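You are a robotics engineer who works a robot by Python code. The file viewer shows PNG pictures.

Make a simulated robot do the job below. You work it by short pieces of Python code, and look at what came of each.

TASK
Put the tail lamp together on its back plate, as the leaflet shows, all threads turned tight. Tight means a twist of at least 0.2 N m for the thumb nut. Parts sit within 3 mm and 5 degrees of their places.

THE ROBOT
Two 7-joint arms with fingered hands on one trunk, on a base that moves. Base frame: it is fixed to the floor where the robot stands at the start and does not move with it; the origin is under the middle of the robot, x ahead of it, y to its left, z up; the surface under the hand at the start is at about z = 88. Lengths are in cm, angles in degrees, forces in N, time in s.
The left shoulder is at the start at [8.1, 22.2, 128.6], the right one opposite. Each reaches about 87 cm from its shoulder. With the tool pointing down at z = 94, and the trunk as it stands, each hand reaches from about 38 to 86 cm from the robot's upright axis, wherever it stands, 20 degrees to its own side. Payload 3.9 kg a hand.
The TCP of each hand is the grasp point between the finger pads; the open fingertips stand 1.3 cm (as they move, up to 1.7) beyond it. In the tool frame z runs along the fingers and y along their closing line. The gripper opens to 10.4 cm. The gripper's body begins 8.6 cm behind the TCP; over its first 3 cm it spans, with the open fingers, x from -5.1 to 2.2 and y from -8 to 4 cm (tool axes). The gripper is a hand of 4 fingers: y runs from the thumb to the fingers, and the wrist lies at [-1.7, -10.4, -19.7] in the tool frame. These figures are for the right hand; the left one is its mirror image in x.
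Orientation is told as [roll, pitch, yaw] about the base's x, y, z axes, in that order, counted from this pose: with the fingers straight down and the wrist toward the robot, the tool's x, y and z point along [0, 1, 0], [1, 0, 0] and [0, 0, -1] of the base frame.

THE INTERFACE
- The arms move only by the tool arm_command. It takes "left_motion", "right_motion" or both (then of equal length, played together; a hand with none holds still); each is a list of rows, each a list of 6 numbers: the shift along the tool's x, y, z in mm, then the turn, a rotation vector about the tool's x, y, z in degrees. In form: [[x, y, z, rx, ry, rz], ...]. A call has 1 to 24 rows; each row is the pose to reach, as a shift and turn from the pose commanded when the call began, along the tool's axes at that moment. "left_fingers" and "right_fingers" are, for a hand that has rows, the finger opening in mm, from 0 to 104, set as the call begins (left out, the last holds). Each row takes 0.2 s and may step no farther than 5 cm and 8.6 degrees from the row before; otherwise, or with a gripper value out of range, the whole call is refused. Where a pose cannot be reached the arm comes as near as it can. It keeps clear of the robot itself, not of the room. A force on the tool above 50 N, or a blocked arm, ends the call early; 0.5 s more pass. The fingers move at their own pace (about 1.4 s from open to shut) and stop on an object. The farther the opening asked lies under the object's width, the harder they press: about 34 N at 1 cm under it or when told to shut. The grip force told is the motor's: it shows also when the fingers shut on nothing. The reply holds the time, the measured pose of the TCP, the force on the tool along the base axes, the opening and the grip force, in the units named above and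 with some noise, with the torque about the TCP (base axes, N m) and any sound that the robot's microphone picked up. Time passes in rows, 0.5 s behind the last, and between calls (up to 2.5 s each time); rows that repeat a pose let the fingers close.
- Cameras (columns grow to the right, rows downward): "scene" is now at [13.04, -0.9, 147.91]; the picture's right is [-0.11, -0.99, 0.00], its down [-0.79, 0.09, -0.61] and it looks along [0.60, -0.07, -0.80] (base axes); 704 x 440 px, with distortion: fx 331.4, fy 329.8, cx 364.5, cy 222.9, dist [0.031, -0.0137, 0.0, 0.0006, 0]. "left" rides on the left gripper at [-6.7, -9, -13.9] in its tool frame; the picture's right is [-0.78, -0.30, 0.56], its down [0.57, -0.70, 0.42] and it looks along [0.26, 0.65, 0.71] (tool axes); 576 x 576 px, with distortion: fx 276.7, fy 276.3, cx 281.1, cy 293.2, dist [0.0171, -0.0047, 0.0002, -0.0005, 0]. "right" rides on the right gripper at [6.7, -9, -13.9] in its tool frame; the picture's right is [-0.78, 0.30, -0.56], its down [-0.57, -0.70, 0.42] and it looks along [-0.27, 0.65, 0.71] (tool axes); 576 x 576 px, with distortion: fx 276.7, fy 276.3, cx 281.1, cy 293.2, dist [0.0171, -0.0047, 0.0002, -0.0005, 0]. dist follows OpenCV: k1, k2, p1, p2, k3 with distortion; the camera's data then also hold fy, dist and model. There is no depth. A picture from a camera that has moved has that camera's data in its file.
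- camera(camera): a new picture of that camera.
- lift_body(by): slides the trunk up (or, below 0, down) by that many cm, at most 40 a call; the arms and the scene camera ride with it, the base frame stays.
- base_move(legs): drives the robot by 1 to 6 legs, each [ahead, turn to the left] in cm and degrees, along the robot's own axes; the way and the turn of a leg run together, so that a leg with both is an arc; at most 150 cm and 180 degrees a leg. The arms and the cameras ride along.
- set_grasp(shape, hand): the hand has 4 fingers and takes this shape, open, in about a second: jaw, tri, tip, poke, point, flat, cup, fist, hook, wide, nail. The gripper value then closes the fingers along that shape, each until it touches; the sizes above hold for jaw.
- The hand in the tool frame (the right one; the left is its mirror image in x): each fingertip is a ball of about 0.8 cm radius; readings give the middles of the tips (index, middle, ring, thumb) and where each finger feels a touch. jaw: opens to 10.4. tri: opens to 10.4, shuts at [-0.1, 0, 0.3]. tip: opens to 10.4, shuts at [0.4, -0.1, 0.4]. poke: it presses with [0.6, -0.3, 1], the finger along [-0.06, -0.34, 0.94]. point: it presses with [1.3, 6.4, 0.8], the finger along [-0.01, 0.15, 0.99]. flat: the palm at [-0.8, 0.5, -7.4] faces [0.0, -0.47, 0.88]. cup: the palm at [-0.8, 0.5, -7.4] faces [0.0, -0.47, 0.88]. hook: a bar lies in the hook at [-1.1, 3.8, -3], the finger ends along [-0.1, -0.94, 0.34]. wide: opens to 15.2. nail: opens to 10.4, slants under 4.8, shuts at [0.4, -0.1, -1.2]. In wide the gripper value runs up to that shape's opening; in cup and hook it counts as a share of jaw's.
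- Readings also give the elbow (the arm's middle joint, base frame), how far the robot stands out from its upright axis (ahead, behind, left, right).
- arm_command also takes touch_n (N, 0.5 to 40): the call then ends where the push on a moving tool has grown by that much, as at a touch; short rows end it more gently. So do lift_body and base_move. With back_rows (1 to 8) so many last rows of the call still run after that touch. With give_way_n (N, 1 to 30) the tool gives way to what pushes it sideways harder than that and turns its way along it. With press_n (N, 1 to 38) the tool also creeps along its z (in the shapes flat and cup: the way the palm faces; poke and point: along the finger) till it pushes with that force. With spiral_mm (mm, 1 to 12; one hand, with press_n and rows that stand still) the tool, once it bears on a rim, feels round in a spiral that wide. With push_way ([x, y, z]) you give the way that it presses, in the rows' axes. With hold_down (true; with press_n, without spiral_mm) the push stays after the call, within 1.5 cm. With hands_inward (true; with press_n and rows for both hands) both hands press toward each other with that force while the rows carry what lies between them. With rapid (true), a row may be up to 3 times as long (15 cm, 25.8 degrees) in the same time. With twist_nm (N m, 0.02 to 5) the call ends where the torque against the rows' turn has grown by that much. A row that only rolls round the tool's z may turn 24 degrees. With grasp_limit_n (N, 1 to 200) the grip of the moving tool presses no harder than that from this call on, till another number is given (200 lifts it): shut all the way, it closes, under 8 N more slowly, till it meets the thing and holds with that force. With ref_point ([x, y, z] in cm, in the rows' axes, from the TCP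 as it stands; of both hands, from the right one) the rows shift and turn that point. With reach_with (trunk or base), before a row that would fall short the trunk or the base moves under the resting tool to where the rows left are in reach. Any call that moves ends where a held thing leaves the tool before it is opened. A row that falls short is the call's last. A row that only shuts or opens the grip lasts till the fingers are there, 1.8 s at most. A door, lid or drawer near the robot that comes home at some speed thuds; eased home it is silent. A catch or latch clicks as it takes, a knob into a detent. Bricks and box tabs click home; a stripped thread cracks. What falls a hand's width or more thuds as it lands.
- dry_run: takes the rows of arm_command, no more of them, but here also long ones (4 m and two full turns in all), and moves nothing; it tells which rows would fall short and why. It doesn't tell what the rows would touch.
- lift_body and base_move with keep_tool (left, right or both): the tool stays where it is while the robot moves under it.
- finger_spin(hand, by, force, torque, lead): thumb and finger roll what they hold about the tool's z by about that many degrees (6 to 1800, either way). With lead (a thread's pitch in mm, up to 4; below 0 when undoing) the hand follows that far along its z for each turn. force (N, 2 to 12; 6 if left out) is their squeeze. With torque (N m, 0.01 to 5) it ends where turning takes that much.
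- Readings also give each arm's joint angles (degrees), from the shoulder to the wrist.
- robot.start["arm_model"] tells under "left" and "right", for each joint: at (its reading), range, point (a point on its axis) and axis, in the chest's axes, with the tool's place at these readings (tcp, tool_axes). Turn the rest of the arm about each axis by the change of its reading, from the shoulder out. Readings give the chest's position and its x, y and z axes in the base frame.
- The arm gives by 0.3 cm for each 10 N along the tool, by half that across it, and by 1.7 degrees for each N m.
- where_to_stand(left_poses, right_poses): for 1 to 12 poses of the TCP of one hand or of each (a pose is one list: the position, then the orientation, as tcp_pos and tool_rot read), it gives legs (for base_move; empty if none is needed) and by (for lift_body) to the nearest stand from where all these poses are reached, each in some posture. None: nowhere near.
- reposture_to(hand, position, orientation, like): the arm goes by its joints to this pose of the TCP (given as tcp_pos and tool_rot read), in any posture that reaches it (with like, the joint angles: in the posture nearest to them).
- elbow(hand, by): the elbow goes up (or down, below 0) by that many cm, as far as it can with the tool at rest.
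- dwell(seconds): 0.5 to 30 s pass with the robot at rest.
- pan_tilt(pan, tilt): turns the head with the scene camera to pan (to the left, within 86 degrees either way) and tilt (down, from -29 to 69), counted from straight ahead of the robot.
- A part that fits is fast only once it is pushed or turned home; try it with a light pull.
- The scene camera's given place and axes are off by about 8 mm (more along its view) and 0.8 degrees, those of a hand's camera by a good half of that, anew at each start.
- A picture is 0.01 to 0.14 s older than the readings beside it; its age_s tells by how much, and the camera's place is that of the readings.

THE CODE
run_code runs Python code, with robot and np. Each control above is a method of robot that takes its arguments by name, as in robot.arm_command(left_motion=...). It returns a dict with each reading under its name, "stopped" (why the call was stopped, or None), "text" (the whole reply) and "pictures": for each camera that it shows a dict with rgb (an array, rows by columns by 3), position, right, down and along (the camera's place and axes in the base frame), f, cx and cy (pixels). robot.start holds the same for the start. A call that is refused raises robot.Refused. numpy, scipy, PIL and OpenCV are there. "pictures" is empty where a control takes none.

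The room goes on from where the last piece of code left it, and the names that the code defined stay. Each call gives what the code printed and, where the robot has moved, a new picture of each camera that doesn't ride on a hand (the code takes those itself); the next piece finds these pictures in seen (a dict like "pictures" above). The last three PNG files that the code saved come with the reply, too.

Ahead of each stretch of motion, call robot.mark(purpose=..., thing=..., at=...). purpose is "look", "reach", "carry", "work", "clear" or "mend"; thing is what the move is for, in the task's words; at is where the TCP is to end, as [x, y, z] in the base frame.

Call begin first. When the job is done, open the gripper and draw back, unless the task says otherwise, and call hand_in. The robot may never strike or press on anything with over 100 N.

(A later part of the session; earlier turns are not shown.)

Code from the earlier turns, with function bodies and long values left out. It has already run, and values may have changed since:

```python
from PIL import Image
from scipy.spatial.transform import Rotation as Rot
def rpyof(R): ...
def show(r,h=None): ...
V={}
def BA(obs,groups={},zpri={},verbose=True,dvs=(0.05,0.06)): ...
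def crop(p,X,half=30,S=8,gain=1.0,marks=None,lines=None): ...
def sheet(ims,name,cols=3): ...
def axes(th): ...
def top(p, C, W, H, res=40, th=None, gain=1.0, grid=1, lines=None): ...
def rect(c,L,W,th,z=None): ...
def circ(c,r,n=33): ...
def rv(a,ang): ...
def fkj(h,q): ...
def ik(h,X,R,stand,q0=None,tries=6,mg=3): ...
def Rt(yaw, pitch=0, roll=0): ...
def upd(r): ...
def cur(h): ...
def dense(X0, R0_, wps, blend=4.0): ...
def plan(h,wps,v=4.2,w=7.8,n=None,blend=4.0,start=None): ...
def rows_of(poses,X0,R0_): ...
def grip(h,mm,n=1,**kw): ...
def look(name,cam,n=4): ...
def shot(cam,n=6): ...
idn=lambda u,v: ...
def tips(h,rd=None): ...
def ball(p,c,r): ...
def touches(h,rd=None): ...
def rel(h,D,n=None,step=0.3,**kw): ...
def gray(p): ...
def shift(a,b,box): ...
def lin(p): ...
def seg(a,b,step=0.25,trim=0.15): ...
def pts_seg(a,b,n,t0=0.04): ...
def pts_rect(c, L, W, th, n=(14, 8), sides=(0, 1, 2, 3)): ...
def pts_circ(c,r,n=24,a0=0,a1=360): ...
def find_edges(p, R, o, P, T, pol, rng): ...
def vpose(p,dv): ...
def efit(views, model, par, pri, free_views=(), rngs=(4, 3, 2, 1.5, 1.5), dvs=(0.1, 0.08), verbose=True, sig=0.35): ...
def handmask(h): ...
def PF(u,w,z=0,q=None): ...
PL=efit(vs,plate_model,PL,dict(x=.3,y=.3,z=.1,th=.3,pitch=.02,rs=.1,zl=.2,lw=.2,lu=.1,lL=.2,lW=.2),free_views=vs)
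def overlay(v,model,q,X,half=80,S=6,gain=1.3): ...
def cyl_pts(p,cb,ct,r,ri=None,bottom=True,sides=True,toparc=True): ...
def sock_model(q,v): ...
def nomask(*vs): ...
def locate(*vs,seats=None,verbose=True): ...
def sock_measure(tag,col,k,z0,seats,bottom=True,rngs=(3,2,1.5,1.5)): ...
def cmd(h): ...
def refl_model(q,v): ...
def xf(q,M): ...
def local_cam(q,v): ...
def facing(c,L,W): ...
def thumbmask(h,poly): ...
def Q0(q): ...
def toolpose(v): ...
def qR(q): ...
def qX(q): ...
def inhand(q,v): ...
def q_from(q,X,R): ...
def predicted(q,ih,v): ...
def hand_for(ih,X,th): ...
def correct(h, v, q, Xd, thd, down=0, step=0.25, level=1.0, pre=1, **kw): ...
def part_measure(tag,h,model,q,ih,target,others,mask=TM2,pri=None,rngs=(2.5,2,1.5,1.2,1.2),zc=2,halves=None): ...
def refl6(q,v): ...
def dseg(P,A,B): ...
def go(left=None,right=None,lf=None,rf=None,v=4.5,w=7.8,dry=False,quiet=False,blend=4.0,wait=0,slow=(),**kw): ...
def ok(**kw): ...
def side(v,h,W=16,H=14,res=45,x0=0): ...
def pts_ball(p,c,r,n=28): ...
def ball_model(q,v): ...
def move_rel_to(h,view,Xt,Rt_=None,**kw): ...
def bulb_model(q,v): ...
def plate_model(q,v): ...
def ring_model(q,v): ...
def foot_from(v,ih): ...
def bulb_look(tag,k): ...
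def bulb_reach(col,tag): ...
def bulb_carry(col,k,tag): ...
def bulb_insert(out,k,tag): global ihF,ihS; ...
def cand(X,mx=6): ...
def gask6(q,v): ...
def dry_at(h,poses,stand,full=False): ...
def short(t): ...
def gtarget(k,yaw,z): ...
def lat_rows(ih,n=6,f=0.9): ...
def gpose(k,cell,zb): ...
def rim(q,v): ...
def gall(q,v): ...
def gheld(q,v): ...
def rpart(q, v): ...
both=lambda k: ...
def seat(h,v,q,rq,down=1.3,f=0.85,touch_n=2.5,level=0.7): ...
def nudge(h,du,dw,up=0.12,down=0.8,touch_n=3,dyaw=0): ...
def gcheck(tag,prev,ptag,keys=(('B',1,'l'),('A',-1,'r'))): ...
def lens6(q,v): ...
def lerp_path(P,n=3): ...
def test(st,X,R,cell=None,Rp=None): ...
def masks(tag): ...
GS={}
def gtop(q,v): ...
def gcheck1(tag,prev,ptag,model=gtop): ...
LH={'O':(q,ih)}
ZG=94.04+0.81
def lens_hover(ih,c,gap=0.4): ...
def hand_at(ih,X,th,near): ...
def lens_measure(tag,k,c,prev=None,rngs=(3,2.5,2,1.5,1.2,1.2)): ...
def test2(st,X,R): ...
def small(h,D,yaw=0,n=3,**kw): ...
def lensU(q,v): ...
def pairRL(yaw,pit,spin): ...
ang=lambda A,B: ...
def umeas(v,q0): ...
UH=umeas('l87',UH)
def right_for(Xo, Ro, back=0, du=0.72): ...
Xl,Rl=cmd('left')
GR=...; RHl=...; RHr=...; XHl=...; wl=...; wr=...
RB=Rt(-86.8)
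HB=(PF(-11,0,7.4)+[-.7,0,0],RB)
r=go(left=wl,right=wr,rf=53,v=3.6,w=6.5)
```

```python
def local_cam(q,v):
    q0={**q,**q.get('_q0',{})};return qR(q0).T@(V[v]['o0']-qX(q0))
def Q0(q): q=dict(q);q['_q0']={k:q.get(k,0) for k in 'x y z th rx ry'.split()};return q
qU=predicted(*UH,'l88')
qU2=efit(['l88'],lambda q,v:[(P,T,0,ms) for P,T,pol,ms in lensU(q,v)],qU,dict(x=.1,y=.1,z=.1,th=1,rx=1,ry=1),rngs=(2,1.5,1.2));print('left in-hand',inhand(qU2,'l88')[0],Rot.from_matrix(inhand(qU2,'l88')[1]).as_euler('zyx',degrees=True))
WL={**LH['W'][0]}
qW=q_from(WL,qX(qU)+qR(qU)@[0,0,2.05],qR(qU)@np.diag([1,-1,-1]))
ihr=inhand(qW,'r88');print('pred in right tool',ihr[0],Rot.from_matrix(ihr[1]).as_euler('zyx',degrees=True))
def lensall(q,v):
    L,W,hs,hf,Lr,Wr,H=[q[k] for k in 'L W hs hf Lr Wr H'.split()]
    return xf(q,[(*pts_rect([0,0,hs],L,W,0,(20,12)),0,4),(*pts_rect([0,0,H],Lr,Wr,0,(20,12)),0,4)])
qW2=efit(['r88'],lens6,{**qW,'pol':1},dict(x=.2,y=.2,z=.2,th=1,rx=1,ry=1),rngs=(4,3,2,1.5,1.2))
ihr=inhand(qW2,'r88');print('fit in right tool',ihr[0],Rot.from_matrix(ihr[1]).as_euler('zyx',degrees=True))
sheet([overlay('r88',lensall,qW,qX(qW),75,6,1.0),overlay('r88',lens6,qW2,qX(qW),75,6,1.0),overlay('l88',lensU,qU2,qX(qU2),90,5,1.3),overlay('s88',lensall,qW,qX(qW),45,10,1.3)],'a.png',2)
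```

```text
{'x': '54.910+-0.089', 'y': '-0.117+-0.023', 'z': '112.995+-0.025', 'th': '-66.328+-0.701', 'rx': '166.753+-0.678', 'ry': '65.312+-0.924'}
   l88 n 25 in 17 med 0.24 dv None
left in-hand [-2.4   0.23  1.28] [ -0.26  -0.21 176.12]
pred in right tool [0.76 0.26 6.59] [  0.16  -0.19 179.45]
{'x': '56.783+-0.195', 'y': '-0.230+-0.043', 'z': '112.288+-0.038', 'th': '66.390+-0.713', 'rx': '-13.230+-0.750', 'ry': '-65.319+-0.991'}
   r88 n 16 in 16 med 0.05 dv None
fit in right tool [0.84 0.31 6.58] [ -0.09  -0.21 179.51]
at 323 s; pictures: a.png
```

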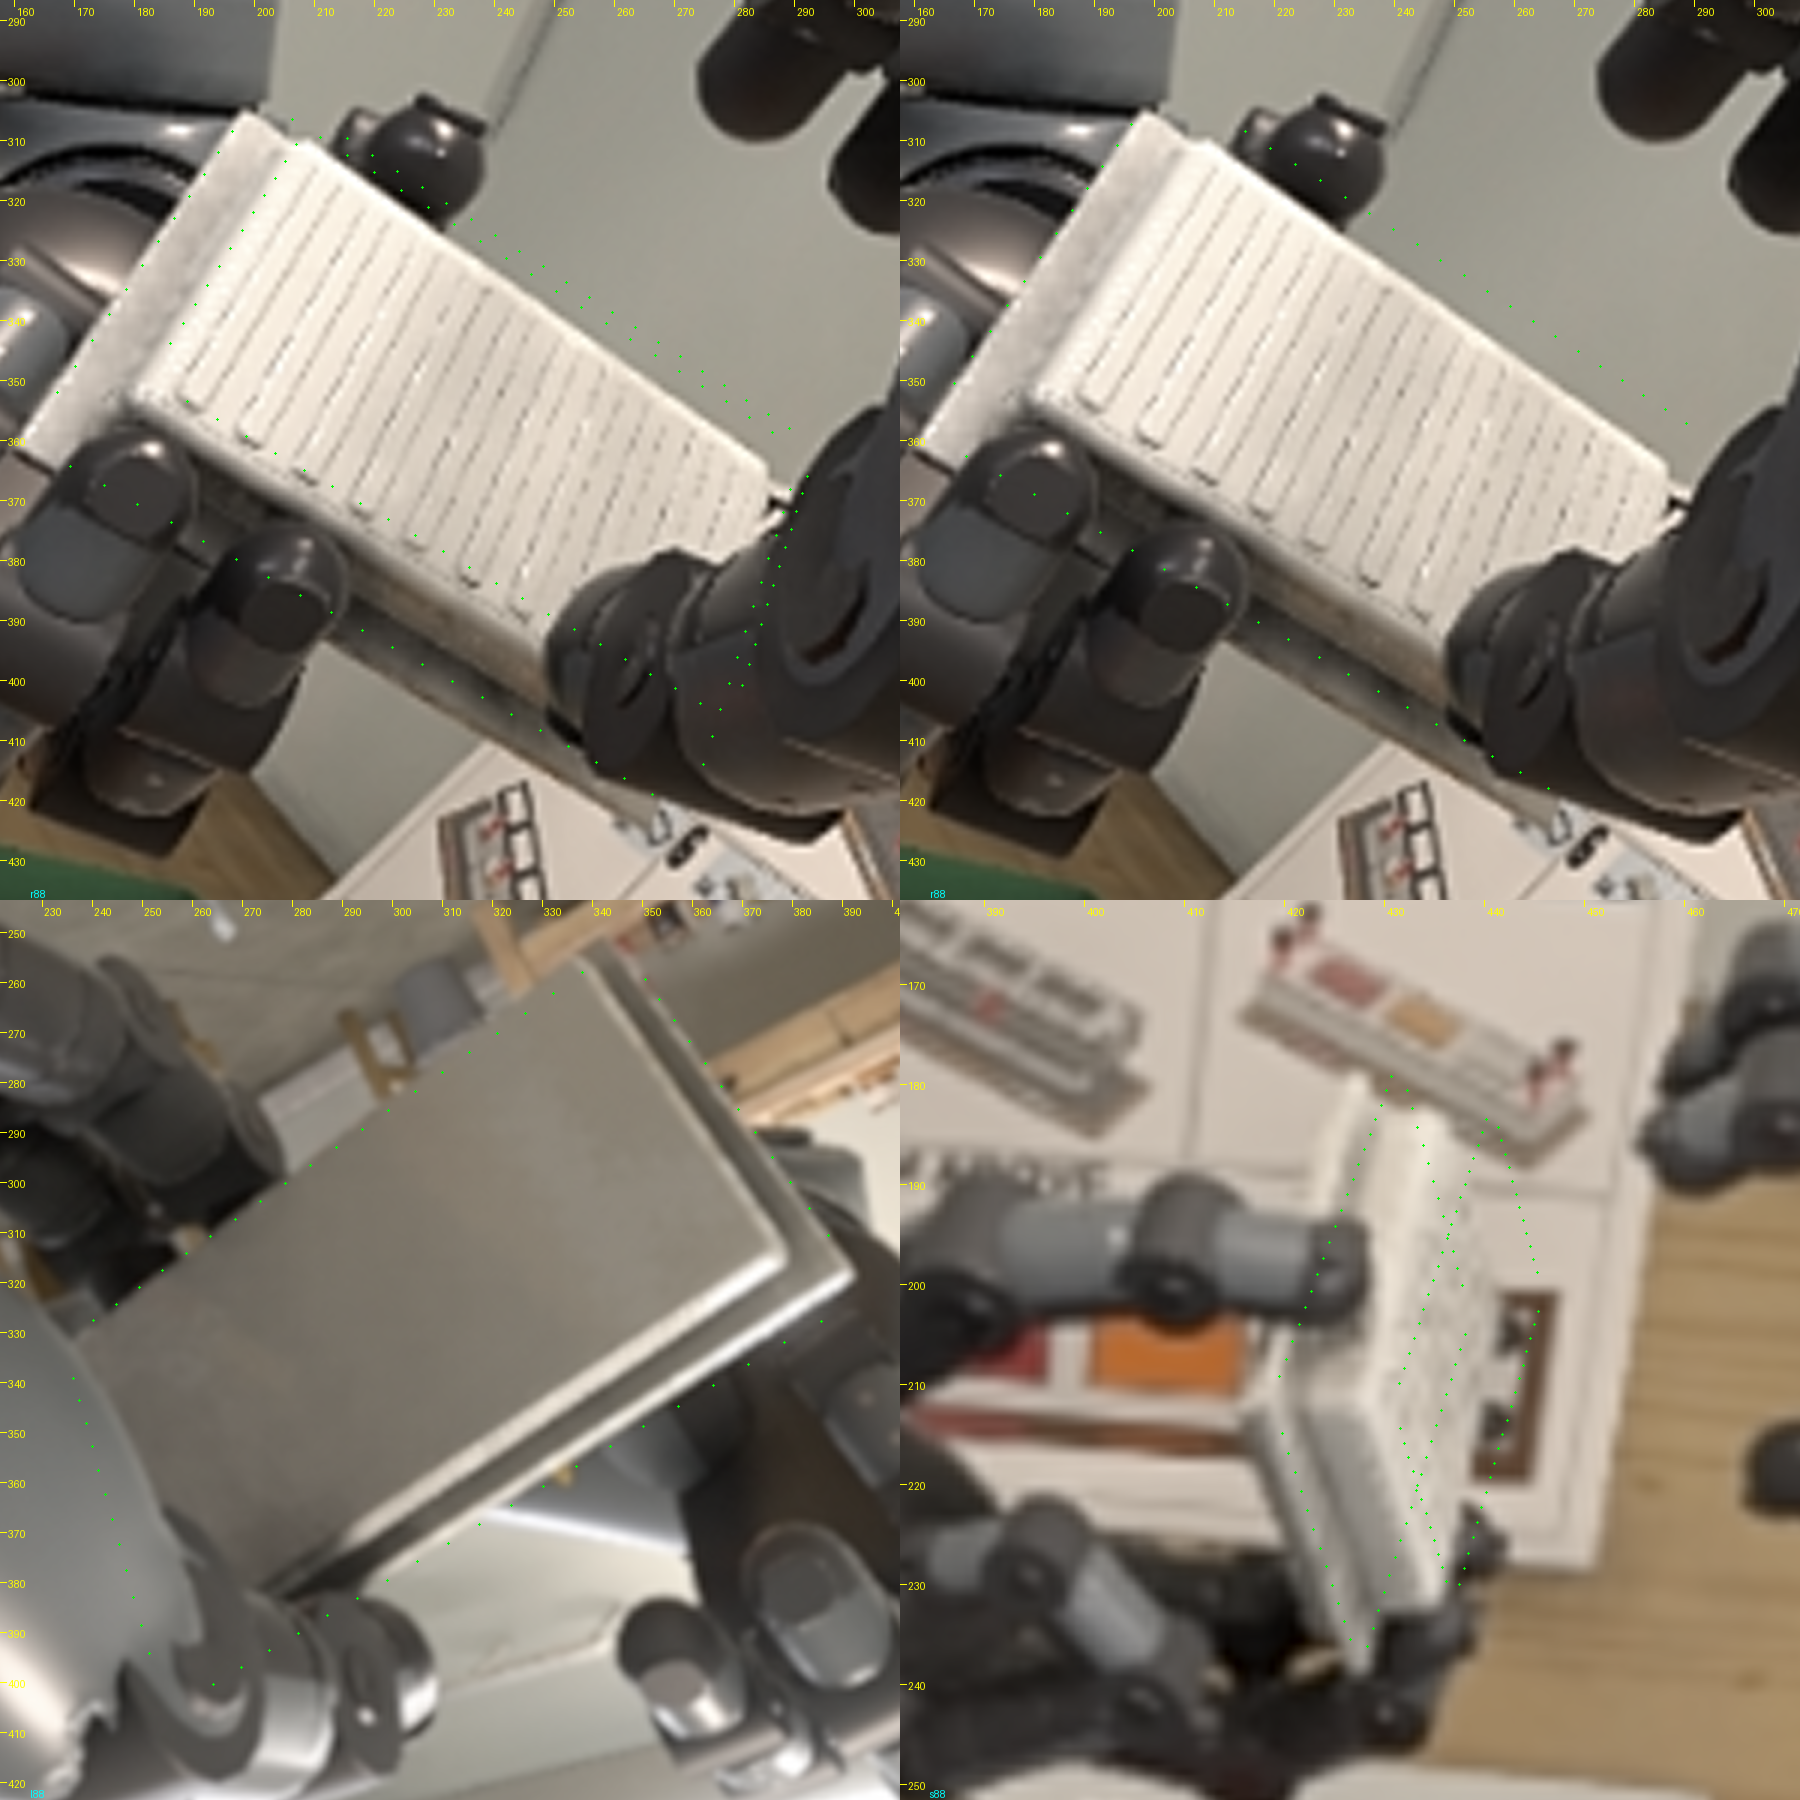

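```python
def lensR(q,v):
    L,W,hs,hf,Lr,Wr,H=[q[k] for k in 'L W hs hf Lr Wr H'.split()];c=local_cam(q,v);sx=np.sign(c[0]);sy=np.sign(c[1])
    M=[(*pts_seg([sx*L/2,-2.4,hs],[sx*L/2,2.4,hs],24),0,8),(*pts_seg([sx*0.6,sy*W/2,hs],[-sx*q.get('e',3.2),sy*W/2,hs],20),0,6),
       (*pts_seg([sx*3.6,-sy*Wr/2,H],[-sx*q.get('e2',3.6),-sy*Wr/2,H],30),0,8)]
    if q.get('far',1): M.append((*pts_seg([-sx*Lr/2,-sy*1.6,H],[-sx*Lr/2,-sy*1.0,H],6),0,8))
    return xf(q,M)
X,R=toolpose('r88');best=[]
for dz in (0,0.3,0.6):
    q0=q_from(qW,qX(qW)+R@[0.1+dz*.3,-0.4+dz*.45,dz],qR(qW))
    with nomask('r88'): qq=efit(['r88'],lensR,q0,dict(x=.5,y=.5,z=.5,th=1,rx=1,ry=1),rngs=(3,2,1.5,1.2))
    ihr=inhand(qq,'r88');print('fit in right tool',ihr[0],Rot.from_matrix(ihr[1]).as_euler('zyx',degrees=True),'world shift',qX(qq)-qX(qW))
qW3=qq
sheet([overlay('r88',lensR,qq,qX(qW),75,6,1.0),overlay('s88',lensall,qq,qX(qW),45,10,1.3)],'a.png',2)
```

```text
{'x': '57.292+-0.054', 'y': '-0.280+-0.018', 'z': '111.863+-0.016', 'th': '66.030+-0.728', 'rx': '-12.104+-0.684', 'ry': '-65.959+-0.949'}
   r88 n 78 in 70 med 0.17 dv None
fit in right tool [0.82 0.14 7.22] [ -1.48  -0.89 179.11] world shift [ 0.53  0.02 -0.36]
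{'x': '57.299+-0.054', 'y': '-0.279+-0.018', 'z': '111.864+-0.016', 'th': '66.008+-0.729', 'rx': '-12.110+-0.684', 'ry': '-65.986+-0.950'}
   r88 n 79 in 67 med 0.17 dv None
fit in right tool [0.82 0.14 7.23] [ -1.5   -0.9  179.08] world shift [ 0.54  0.02 -0.36]
{'x': '57.312+-0.053', 'y': '-0.281+-0.018', 'z': '111.865+-0.016', 'th': '65.970+-0.731', 'rx': '-12.104+-0.683', 'ry': '-66.017+-0.950'}
   r88 n 79 in 68 med 0.16 dv None
fit in right tool [0.82 0.15 7.24] [ -1.54  -0.91 179.05] world shift [ 0.55  0.02 -0.36]
at 323 s; pictures: a.png
```

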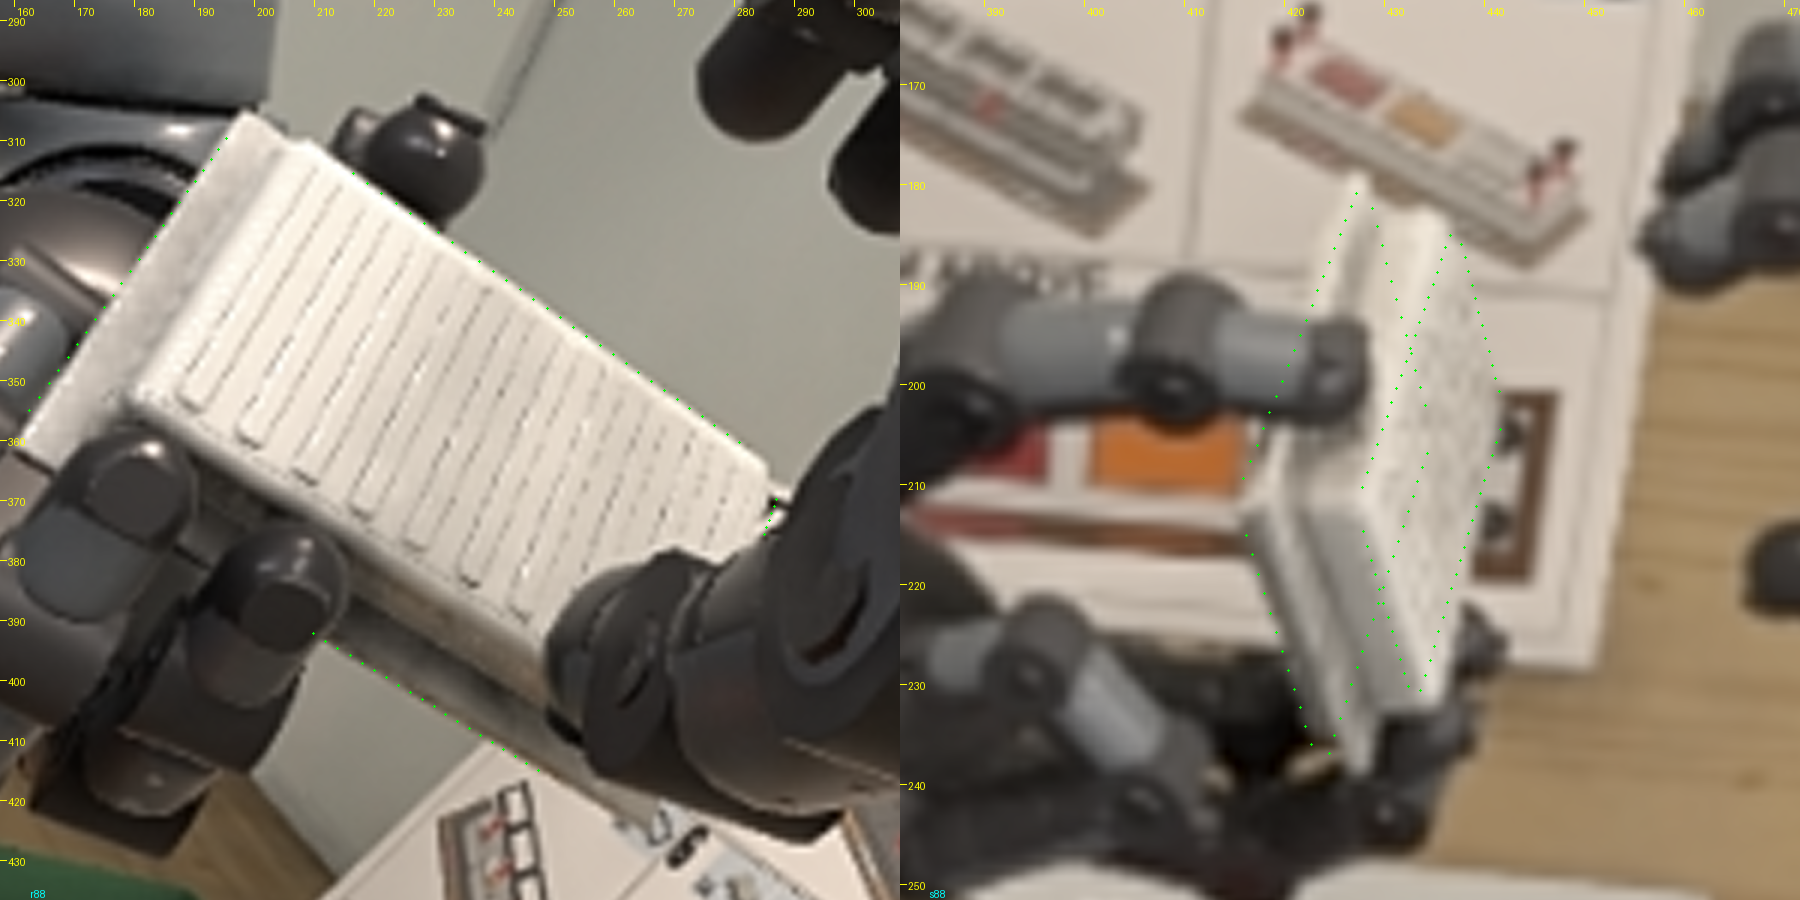

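```python
locate('s88',seats=[])
def lensJ(q,v):
    if v[0]=='r': return lensR(q,v)
    L,W,hs,hf,Lr,Wr,H=[q[k] for k in 'L W hs hf Lr Wr H'.split()];c=local_cam(q,'r88');sx=np.sign(c[0]);sy=np.sign(c[1])
    return xf(q,[(*pts_seg([sx*L/2,-sy*2.0,hs],[sx*L/2,sy*1.2,hs],16),0,8),(*pts_seg([sx*L/2,sy*1.3,hs+hf],[sx*L/2,sy*2.6,hs+hf],6),0,8),(*pts_seg([sx*3.5,sy*Wr/2,H],[sx*1.0,sy*Wr/2,H],6),0,8),(*pts_seg([-sx*1.5,sy*Wr/2,H],[-sx*3.8,sy*Wr/2,H],6),0,8)])
with nomask('r88'): qW4=efit(['r88','s88'],lensJ,Q0(qW3),dict(x=.5,y=.5,z=.5,th=8,rx=8,ry=4),rngs=(3,2.5,2,1.5,1.2))
ihr=inhand(qW4,'r88');print('fit in right tool',ihr[0],Rot.from_matrix(ihr[1]).as_euler('zyx',degrees=True),'world shift',qX(qW4)-qX(qW))
sheet([overlay('r88',lensJ,qW4,qX(qW),75,6,1.0),overlay('s88',lensall,qW4,qX(qW),45,10,1.3)],'a.png',2)
```

```text
{}
   s88 n 126 in 95 med 0.24 dv [-0.05 -0.01  0.05  0.02 -0.01  0.11]
{'x': '57.244+-0.022', 'y': '-0.225+-0.010', 'z': '111.859+-0.012', 'th': '74.340+-0.907', 'rx': '-4.491+-0.933', 'ry': '-66.536+-0.680'}
   r88 n 79 in 75 med 0.05 dv None
   s88 n 30 in 27 med 0.14 dv [-0.05 -0.01  0.05  0.02 -0.01  0.11]
fit in right tool [0.86 0.11 7.18] [ -0.12  -3.97 179.56] world shift [ 0.48  0.07 -0.37]
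at 323 s; pictures: a.png
```

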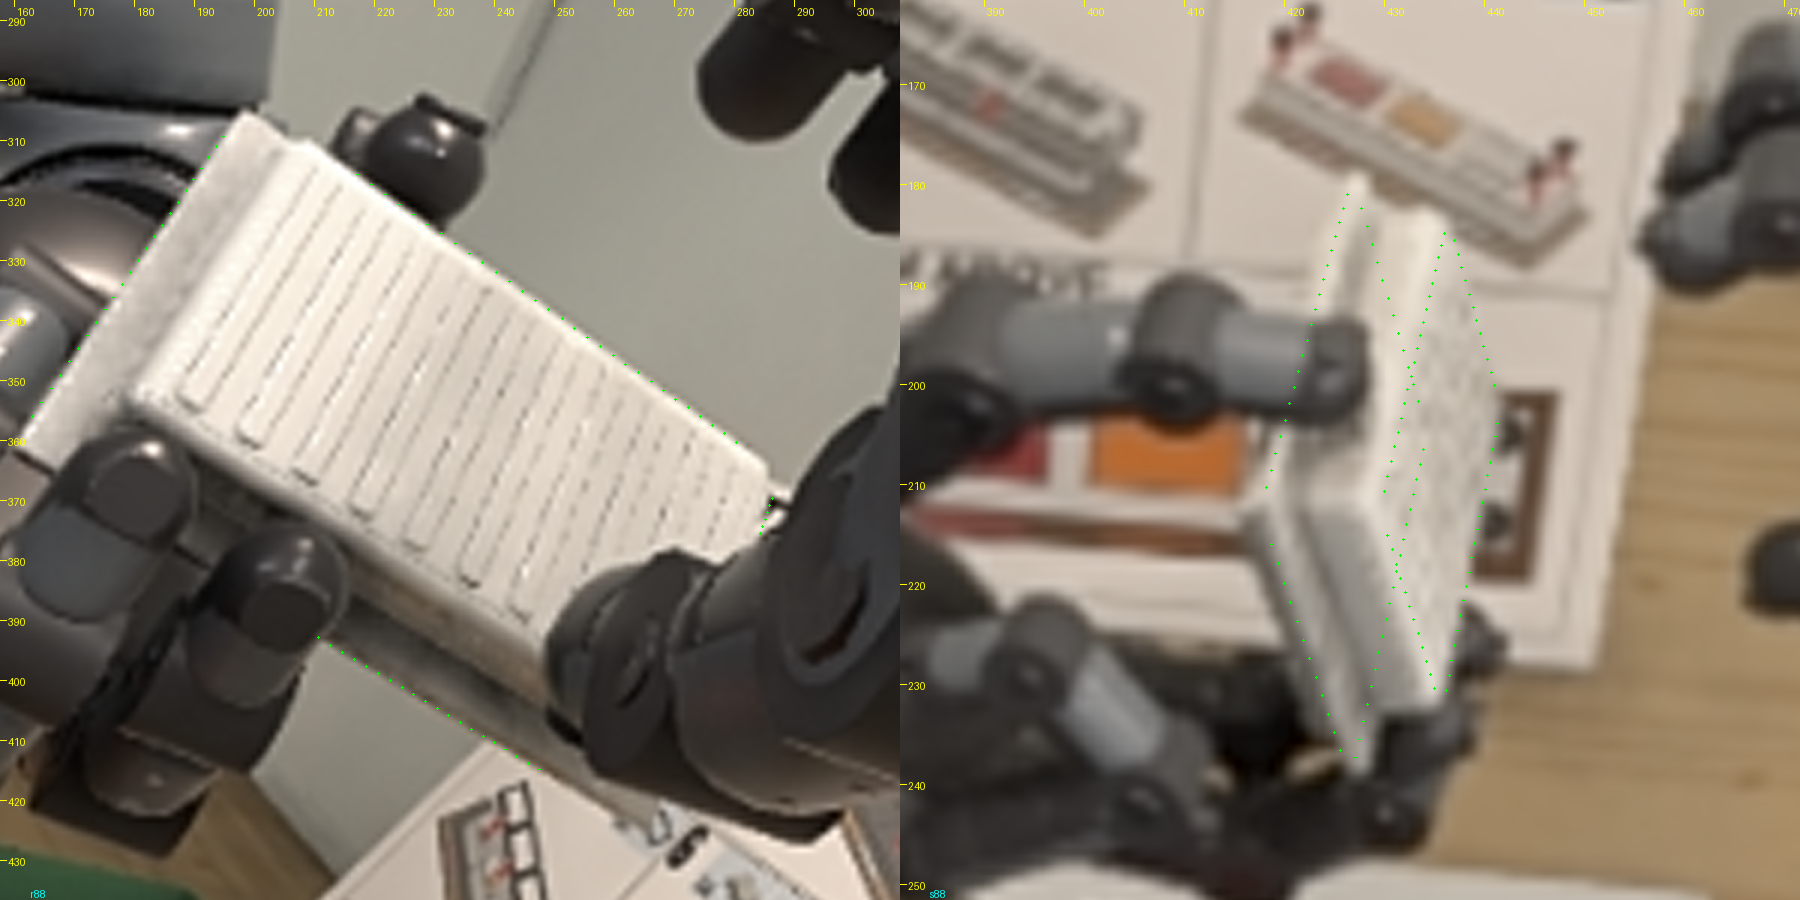

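```python
rows=[[1.2*min(1,2*s),1.2*min(1,2*s),51*s,0,-2.0*min(1,2*s),0] for s in (.2,.5,.75,.9,.97,1)]
Rt_=Rot.from_rotvec(np.radians([0,-2,0])).as_matrix();print('tilt after',Rot.from_matrix(Rt_.T@ihr[1]).as_euler('zyx',degrees=True))
if abs(Rot.from_matrix(Rt_.T@ihr[1]).as_euler('zyx',degrees=True)[1])>3: rows=[r_[:4]+[-r_[4],0] for r_ in rows];print('flipped')
r=upd(robot.arm_command(right_motion=rows,touch_n=3));show(r)
look('l89','left',6);look('r89','right',6);look('s89','scene',6);masks('89')
def lensR2(q,v):
    L,W,hs,hf,Lr,Wr,H=[q[k] for k in 'L W hs hf Lr Wr H'.split()];c=local_cam(q,v);sx=np.sign(c[0]);sy=np.sign(c[1])
    return xf(q,[(*pts_seg([sx*L/2,-2.4,hs],[sx*L/2,2.4,hs],24),0,8),(*pts_seg([sx*4.0,-sy*Wr/2,H],[-sx*2,-sy*Wr/2,H],30),0,8)])
qW5=efit(['r89'],lensR2,Q0(qW4),dict(x=.2,y=.2,z=.2,th=1,rx=1,ry=1),rngs=(4,3,2,1.5,1.2))
ihr=inhand(qW5,'r89');print('fit in right tool',ihr[0],Rot.from_matrix(ihr[1]).as_euler('zyx',degrees=True))
sheet([overlay('r89',lensall,qW5,qX(qW),75,6,1.2),overlay('s89',lensall,qW5,qX(qW),45,10,1.3),crop(V['l89'],(320,330),90,5,1.5)],'a.png',2)
```

```text
tilt after [ -0.14  -5.97 179.56]
flipped
{'clock': 325.7, 'stopped': None, 'robot x, y, heading': [58.3, 52.62, -85.6], 'chest position': [58.43, 52.49, 133.87]}
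left pos [ 56.65   2.16 112.84] rot [162.1  60.7 154.6] F [ 0.5 -0.8 -1.1] T [ 0.02 -0.02 -0.02] gap 4.42 grip 5.1 q [ 24.9  24.4 -22.4  95.8 109.9 -77.7 118.9]
right pos [ 55.57  -0.69 112.84] rot [ 20.8 -64.3 -26.7] F [0.5 0.4 0.9] T [-0.03  0.01 -0.02] gap 5.21 grip 0.1 q [  8.4  12.9   6.3 103.3 109.7 -72.7 -61.1]
  > left_touch: [[-1.01, 2.75, -0.37], [1.08, 2.38, 0.3], -, [-0.06, -2.57, -0.18]]
  > right joints allow a turn about the tool's z of: [200.0, -140.0]
  > stops so far: 1
{'x': '57.208+-0.189', 'y': '-0.376+-0.048', 'z': '111.852+-0.048', 'th': '74.044+-0.656', 'rx': '-4.418+-0.649', 'ry': '-66.503+-0.979'}
   r89 n 53 in 49 med 0.09 dv None
fit in right tool [ 0.67 -0.11  2.07] [ -0.74  -1.87 179.68]
at 326 s; pictures: scene, a.png
```

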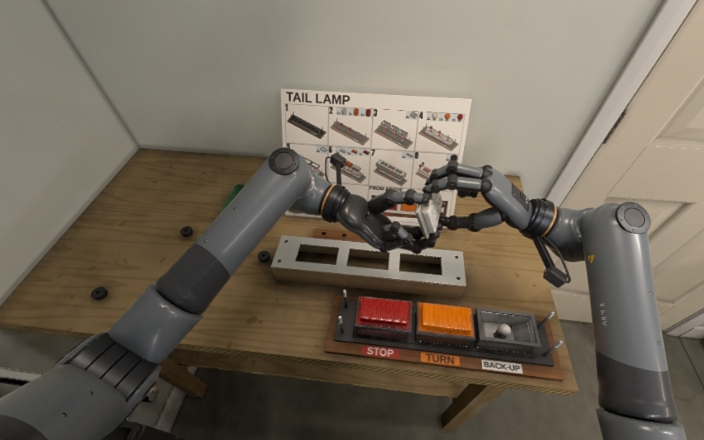

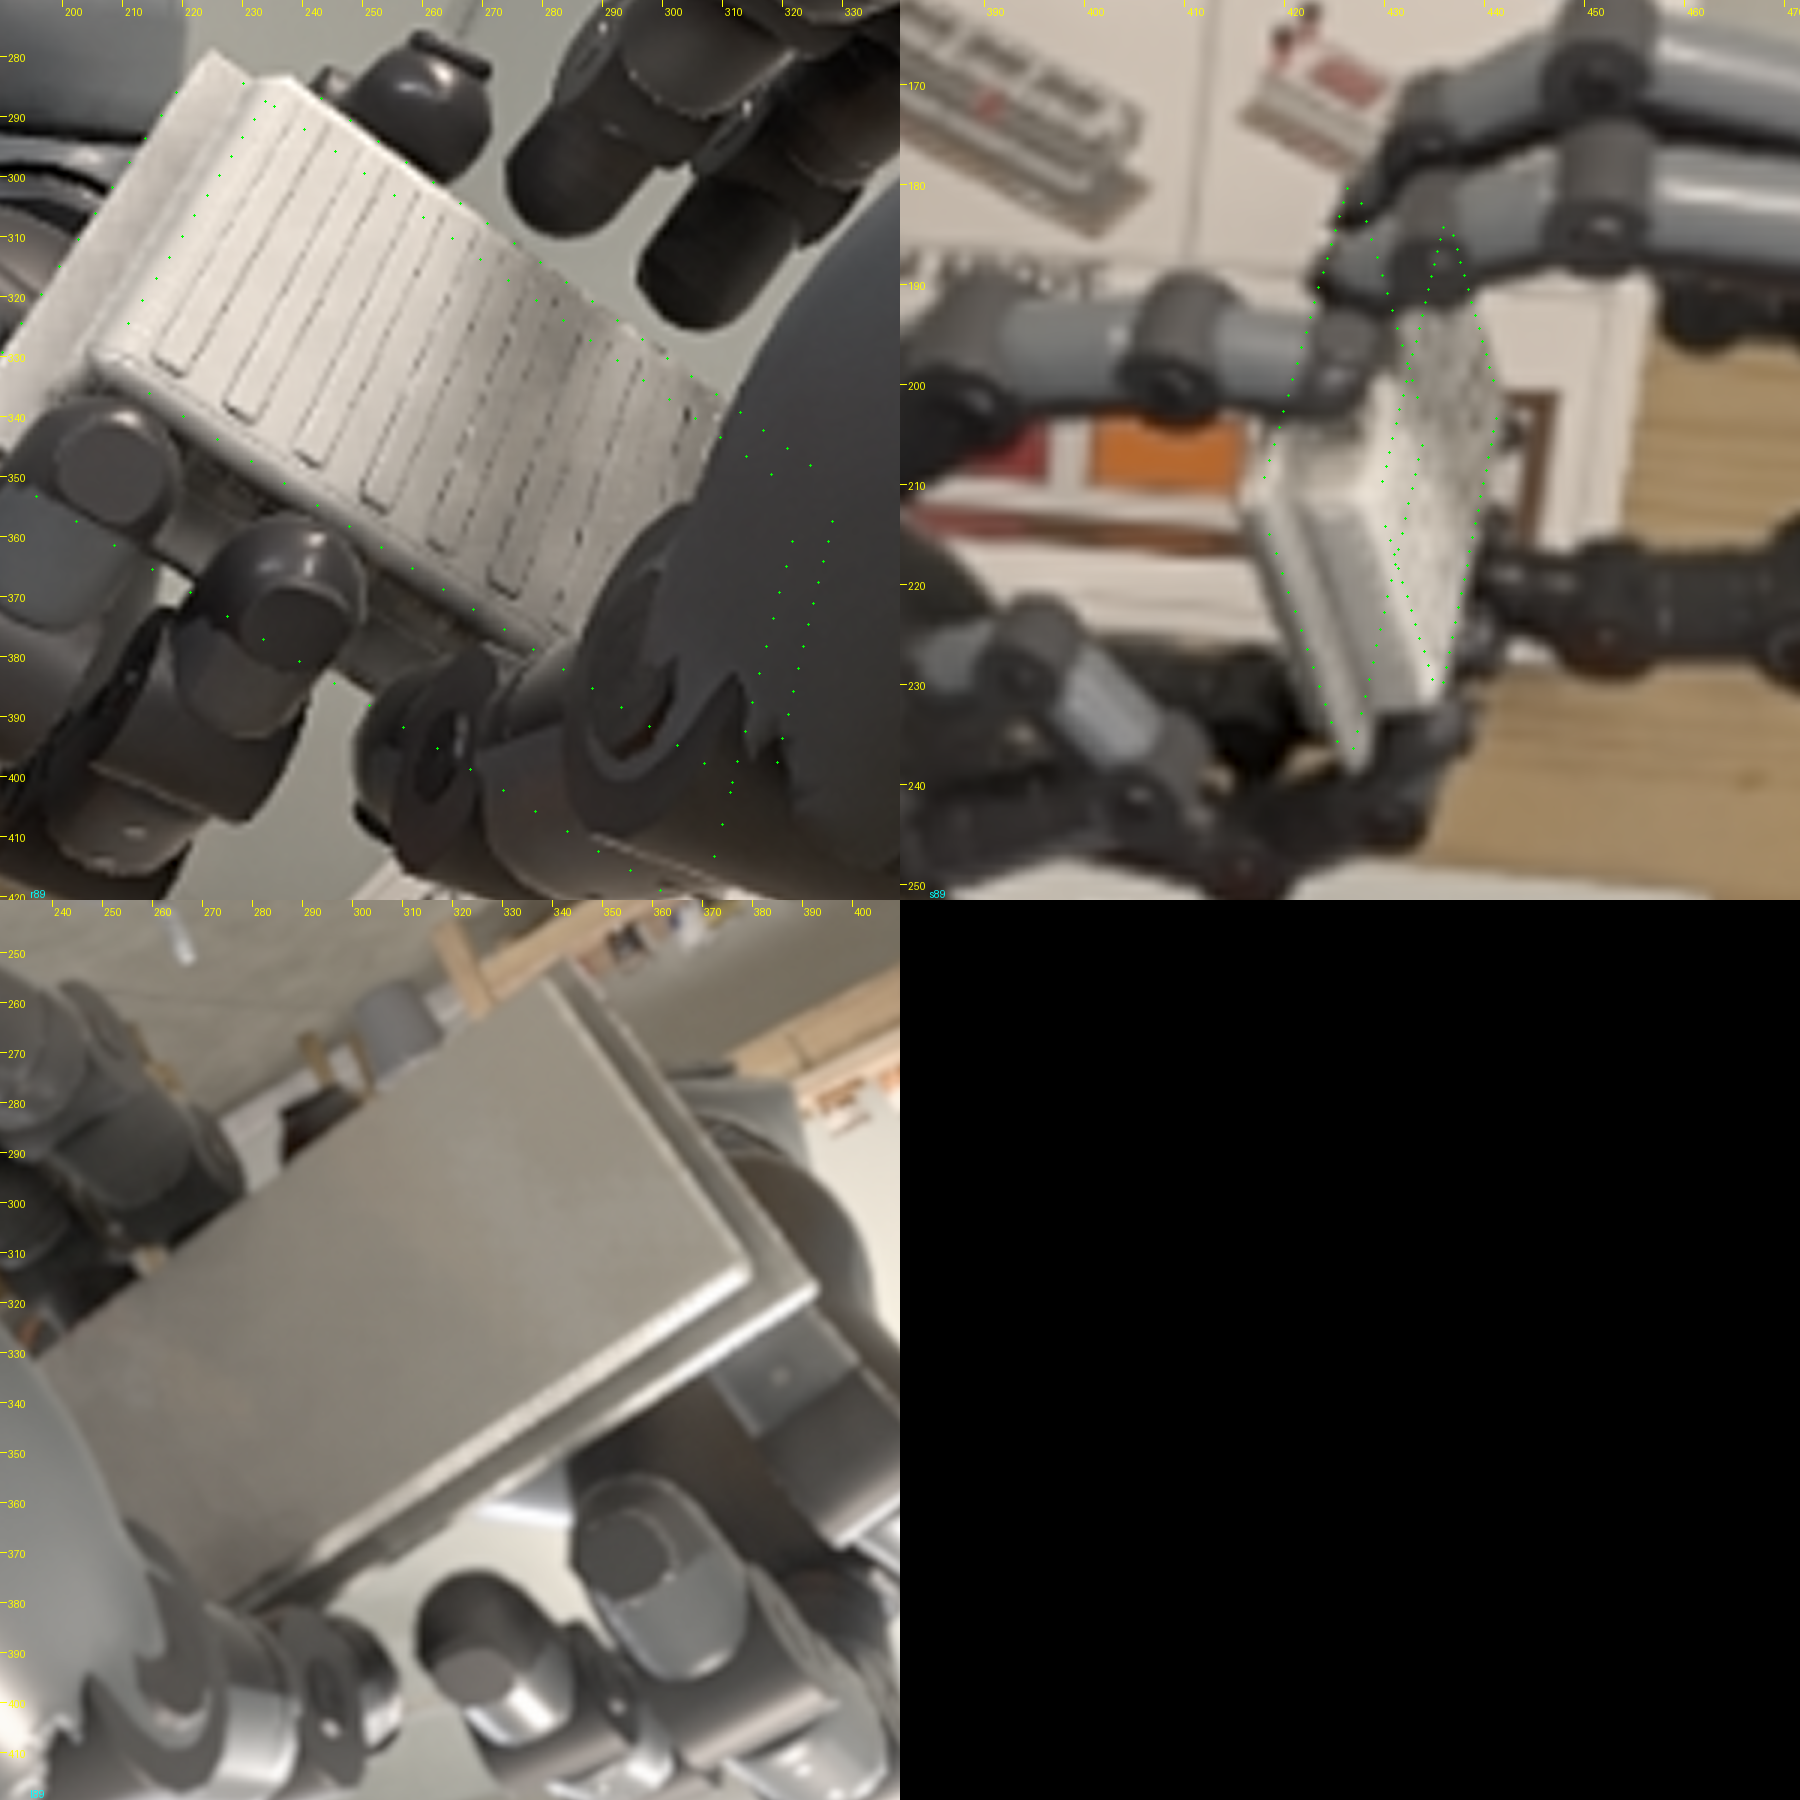

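```python
r=grip('right',0,n=2,grasp_limit_n=5);show(r,'left')
look('r90','right',6);masks('90')
qW6=efit(['r90'],lensR2,Q0(qW5),dict(x=.2,y=.2,z=.2,th=1,rx=1,ry=1),rngs=(4,3,2,1.5,1.2))
ihr=inhand(qW6,'r90');print('fit in right tool',ihr[0],Rot.from_matrix(ihr[1]).as_euler('zyx',degrees=True))
sheet([overlay('r90',lensall,qW6,qX(qW),75,6,1.2)],'a.png',1)
HR=hand_at(ihr,[GS[-1]['x'],GS[-1]['y'],ZG+.4],GS[-1]['th'],Rt(-86));print(HR[0],rpyof(HR[1]))
Xr,Rr=cmd('right');Xl,Rl=cmd('left')
for dy,dz in ((6,4.5),(9,5),(12,6)):
    wr=[(Xr-Rr[:,2]*3,Rr,2),(HR[0]+[3,-dy-3,dz+4],Rt(-60,20),5),(HR[0]+[0,-dy/3,dz-1.5],HR[1],2),(HR[0]+[0,0,1.2],HR[1],1),HR]
    if ok(right=wr+[(HR[0]-[0,0,1.2],HR[1])]): break
print(dy,dz)
```

```text
{'clock': 327.0, 'stopped': None, 'robot x, y, heading': [58.3, 52.62, -85.6], 'chest position': [58.42, 52.49, 133.87]}
right pos [ 55.56  -0.69 112.85] rot [ 20.7 -64.3 -26.6] F [ 1.2  0.4 -0.5] T [0.02 0.01 0.  ] gap 4.07 grip 5.0 q [  8.4  12.9   6.3 103.3 109.7 -72.7 -61.1]
  > left_mean force: [0.03, -0.01, -0.72]
  > left_touch: [[-1.03, 2.63, -0.41], [1.07, 2.41, 0.31], -, [0.04, -2.56, -0.32]]
  > right_mean force: [0.11, 0.11, 0.01]
  > right_touch: [[0.87, 2.1, 0.35], [-1.15, 2.07, 0.44], -, [0.1, -2.29, 0.23]]
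  > right joints allow a turn about the tool's z of: [200.0, -140.0]
  > stops so far: 1
tips [[0.91, 2.71, 0.42], [-1.15, 2.64, 0.27], [-3.05, -0.75, -5.84], [0.01, -3.01, 0.28]]
{'clock': 327.0, 'stopped': None, 'robot x, y, heading': [58.3, 52.62, -85.6], 'chest position': [58.42, 52.49, 133.87]}
left pos [ 56.64   2.16 112.86] rot [162.1  60.7 154.5] F [ 0.3 -0.3  0.8] T [ 0.02 -0.03 -0.02] gap 4.42 grip 4.9 q [ 24.9  24.4 -22.4  95.8 109.9 -77.8 118.9]
  > left_mean force: [0.03, -0.01, -0.72]
  > left_touch: [[-1.03, 2.63, -0.41], [1.07, 2.41, 0.31], -, [0.04, -2.56, -0.32]]
  > right_mean force: [0.11, 0.11, 0.01]
  > right_touch: [[0.87, 2.1, 0.35], [-1.15, 2.07, 0.44], -, [0.1, -2.29, 0.23]]
  > right joints allow a turn about the tool's z of: [200.0, -140.0]
  > stops so far: 1
{'x': '57.205+-0.189', 'y': '-0.341+-0.047', 'z': '111.898+-0.048', 'th': '74.214+-0.656', 'rx': '-5.183+-0.625', 'ry': '-66.262+-0.977'}
   r90 n 54 in 53 med 0.08 dv None
fit in right tool [ 0.7  -0.09  2.06] [  0.11  -1.54 179.83]
[39.14  9.79 97.33] [ -1.54   0.17 -86.95]
16 rows: every row is in reach
right fingertips at the last pose, as now bent (base frame): [[40.2, 7.1, 95.7], [38.2, 7.0, 95.9], [36.3, 10.3, 102.0], [39.0, 12.8, 95.8]]
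6 4.5
at 327 s; pictures: scene, a.png
```

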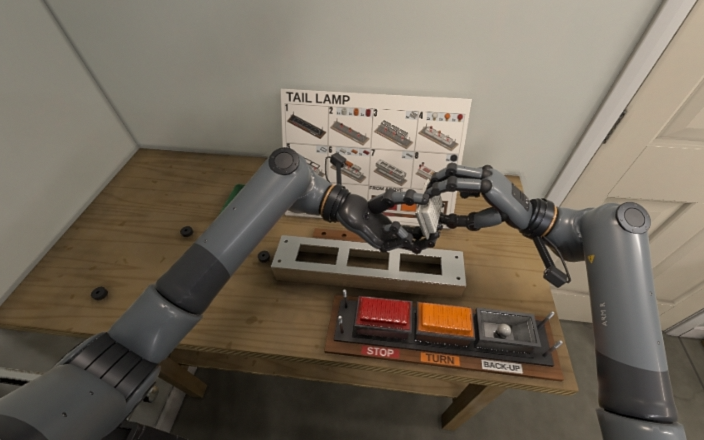

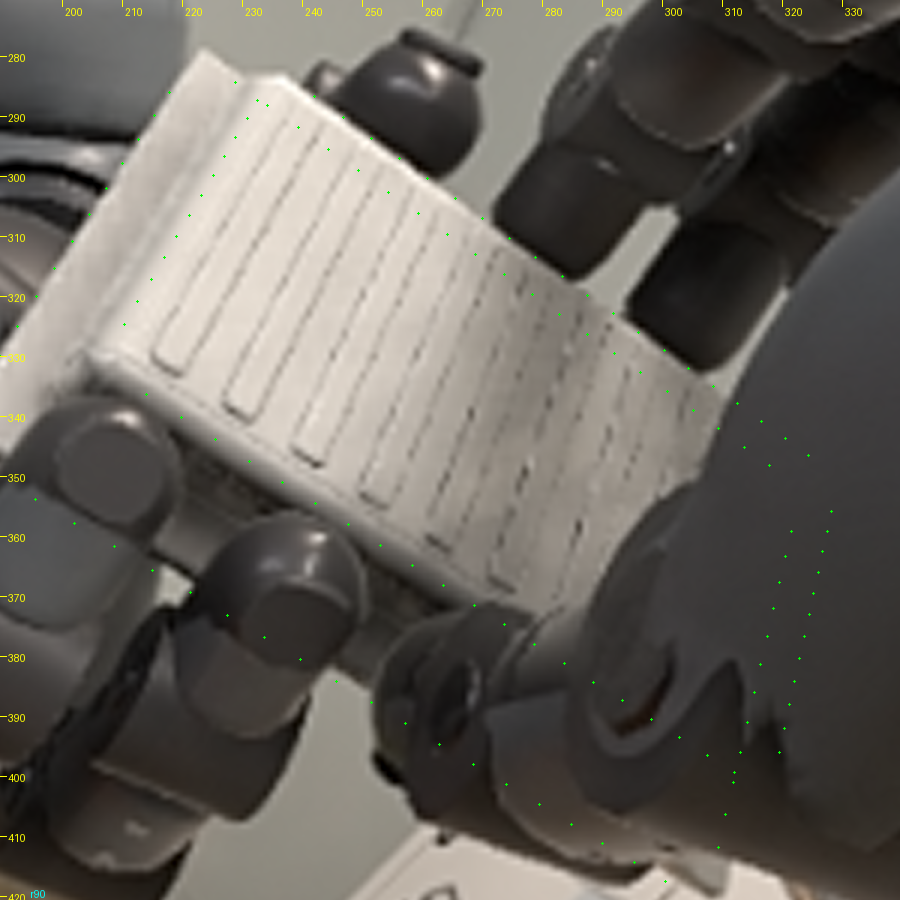

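```python
def hous(q,v):
    L,W,H=q['L'],q['W'],q['H'];c=local_cam(q,v);M=[]
    M.append((*pts_rect([0,0,H],L,W,0,(50,12)),1,6))
    for k in (-1,0,1): M.append((*pts_rect([k*q['p'],0,H],q['wl'],q['ww'],0,(12,8)),-1,6))
    if q.get('holes',1):
        for a in (-1,1):
            for b in (-1,1): M.append((*pts_circ([a*q['hu'],b*q['hw'],H],q['hr'],12),-1,10))
    return xf(q,M)
H0=dict(x=66.8,y=-0.9,z=88.0,th=3.7,rx=0,ry=0,L=40,W=8.4,H=5.46,p=11,wl=8.7,ww=4.5,hu=18.7,hw=2.6,hr=.35)
vsH=['l52','r52','l55','r55','l54','r54','r57','r61','s50','s57','s61','l68','l70']
for v in ('s57','s71'): locate(v,seats=[],verbose=False)
QH=efit(vsH,hous,Q0(H0),dict(x=.3,y=.3,th=1,L=.3,W=.3,H=.2,wl=.2,ww=.2,hu=.1,hw=.1,hr=.05,p=.05),rngs=(3,2,1.5,1.2))
def studs(q,v):
    M=[]
    for a in (-1,1):
        for b in (-1,1):
            c=np.array([q['x'],q['y'],0])+rv([0,0,1],np.radians(q['th']))@[a*q['hu'],b*q['hw'],0]
            d=V[v]['o0']-c;n=np.array([-d[1],d[0],0]);n/=np.linalg.norm(n)
            M.append((*pts_seg(c+n*q['r']+[0,0,95.3],c+n*q['r']+[0,0,96.45],8),0,8));M.append((*pts_seg(c-n*q['r']+[0,0,96.45],c-n*q['r']+[0,0,95.3],8),0,8))
    return M
vsS=['l52','r52','l54','r54','l55','r55','r57','r59','r61','l59','l60','l63','l74','r74','s50','s57','s61','l68','l70','r70']
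QS=efit(vsS,studs,dict(x=PL['x'],y=PL['y'],th=PL['th'],hu=18.7,hw=2.6,r=.3),dict(x=.2,y=.2,th=.3,hu=.1,hw=.1,r=.05),rngs=(2,1.5,1.2))
sheet([overlay('l55',hous,QH,qX(QH)+[-14,0,5.4],75,6,1.0),overlay('r55',hous,QH,qX(QH)+[-14,0,5.4],112,4,1.0),overlay('r74',studs,QS,PF(-18.7,0,6),45,10,1.2),overlay('l74',studs,QS,PF(-18.7,0,6),150,3,1.2)],'a.png',2)
```

```text
{'x': '66.742+-0.005', 'y': '-0.834+-0.006', 'th': '3.598+-0.017', 'L': '40.035+-0.014', 'W': '8.463+-0.008', 'H': '5.416+-0.005', 'wl': '8.690+-0.008', 'ww': '4.515+-0.009', 'hu': '18.619+-0.007', 'hw': '2.608+-0.007', 'hr': '0.341+-0.004', 'p': '11.010+-0.006'}
   l52 n 135 in 133 med 0.18 dv [-0.14  0.08 -0.02 -0.05 -0.05 -0.04]
   r52 n 149 in 137 med 0.19 dv [-0.   -0.04 -0.04  0.03 -0.01 -0.  ]
   l55 n 165 in 161 med 0.16 dv [-0.06  0.02 -0.03 -0.02 -0.02 -0.02]
   r55 n 157 in 150 med 0.18 dv [ 0.    0.04 -0.07 -0.01 -0.01 -0.01]
   l54 n 134 in 132 med 0.17 dv [-0.06 -0.01  0.02 -0.02 -0.03 -0.05]
   r54 n 144 in 135 med 0.21 dv [-0.07  0.08 -0.23 -0.   -0.04 -0.03]
   r57 n 250 in 229 med 0.32 dv [-0.04 -0.05 -0.05 -0.   -0.01  0.01]
   r61 n 277 in 269 med 0.23 dv [-0.04 -0.06 -0.05 -0.01 -0.01  0.02]
   s50 n 292 in 290 med 0.14 dv [-0.05  0.01  0.06  0.01 -0.01  0.12]
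   s57 n 292 in 288 med 0.17 dv [-0.06  0.    0.06  0.02  0.03  0.17]
   s61 n 292 in 292 med 0.16 dv [-0.06  0.01  0.06  0.02  0.02  0.17]
   l68 n 152 in 145 med 0.23 dv [-0.07  0.03 -0.02 -0.01 -0.01 -0.01]
   l70 n 155 in 153 med 0.19 dv [-0.09  0.06 -0.03 -0.05 -0.03 -0.04]
{'x': '50.684+-0.009', 'y': '10.674+-0.005', 'th': '3.920+-0.014', 'hu': '18.565+-0.008', 'hw': '2.612+-0.004', 'r': '0.243+-0.003'}
   l52 n 2 in 2 med 0.51 dv [-0.14  0.08 -0.02 -0.05 -0.05 -0.04]
   r52 n 1 in 0 med 0.65 dv [-0.   -0.04 -0.04  0.03 -0.01 -0.  ]
   l54 n 7 in 3 med 0.64 dv [-0.06 -0.01  0.02 -0.02 -0.03 -0.05]
   r54 n 9 in 7 med 0.36 dv [-0.07  0.08 -0.23 -0.   -0.04 -0.03]
   l55 n 0 in 0 med 0.00 dv [-0.06  0.02 -0.03 -0.02 -0.02 -0.02]
   r55 n 0 in 0 med 0.00 dv [ 0.    0.04 -0.07 -0.01 -0.01 -0.01]
   r57 n 36 in 23 med 0.38 dv [-0.04 -0.05 -0.05 -0.   -0.01  0.01]
   r59 n 32 in 20 med 0.39 dv [-0.03 -0.06 -0.05  0.   -0.02  0.01]
   r61 n 36 in 25 med 0.17 dv [-0.04 -0.06 -0.05 -0.01 -0.01  0.02]
   l59 n 41 in 24 med 0.51 dv [-0.02 -0.03 -0.   -0.05 -0.05 -0.1 ]
   l60 n 36 in 21 med 0.42 dv [ 0.01  0.05 -0.   -0.02 -0.   -0.02]
   l63 n 41 in 22 med 0.56 dv [ 0.04 -0.03 -0.05 -0.08 -0.05 -0.09]
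   l74 n 22 in 16 med 0.41 dv [-0.07 -0.06  0.03 -0.04 -0.08 -0.1 ]
   r74 n 34 in 23 med 0.31 dv [-0.04 -0.04 -0.01  0.02 -0.03 -0.05]
   s50 n 49 in 44 med 0.31 dv [-0.05  0.01  0.06  0.01 -0.01  0.12]
   s57 n 49 in 30 med 0.46 dv [-0.06  0.    0.06  0.02  0.03  0.17]
   s61 n 50 in 28 med 0.49 dv [-0.06  0.01  0.06  0.02  0.02  0.17]
   l68 n 8 in 8 med 0.43 dv [-0.07  0.03 -0.02 -0.01 -0.01 -0.01]
   l70 n 16 in 8 med 0.42 dv [-0.09  0.06 -0.03 -0.05 -0.03 -0.04]
   r70 n 38 in 29 med 0.12 dv [-0.01 -0.05 -0.04  0.04 -0.03 -0.04]
at 327 s; pictures: a.png
```

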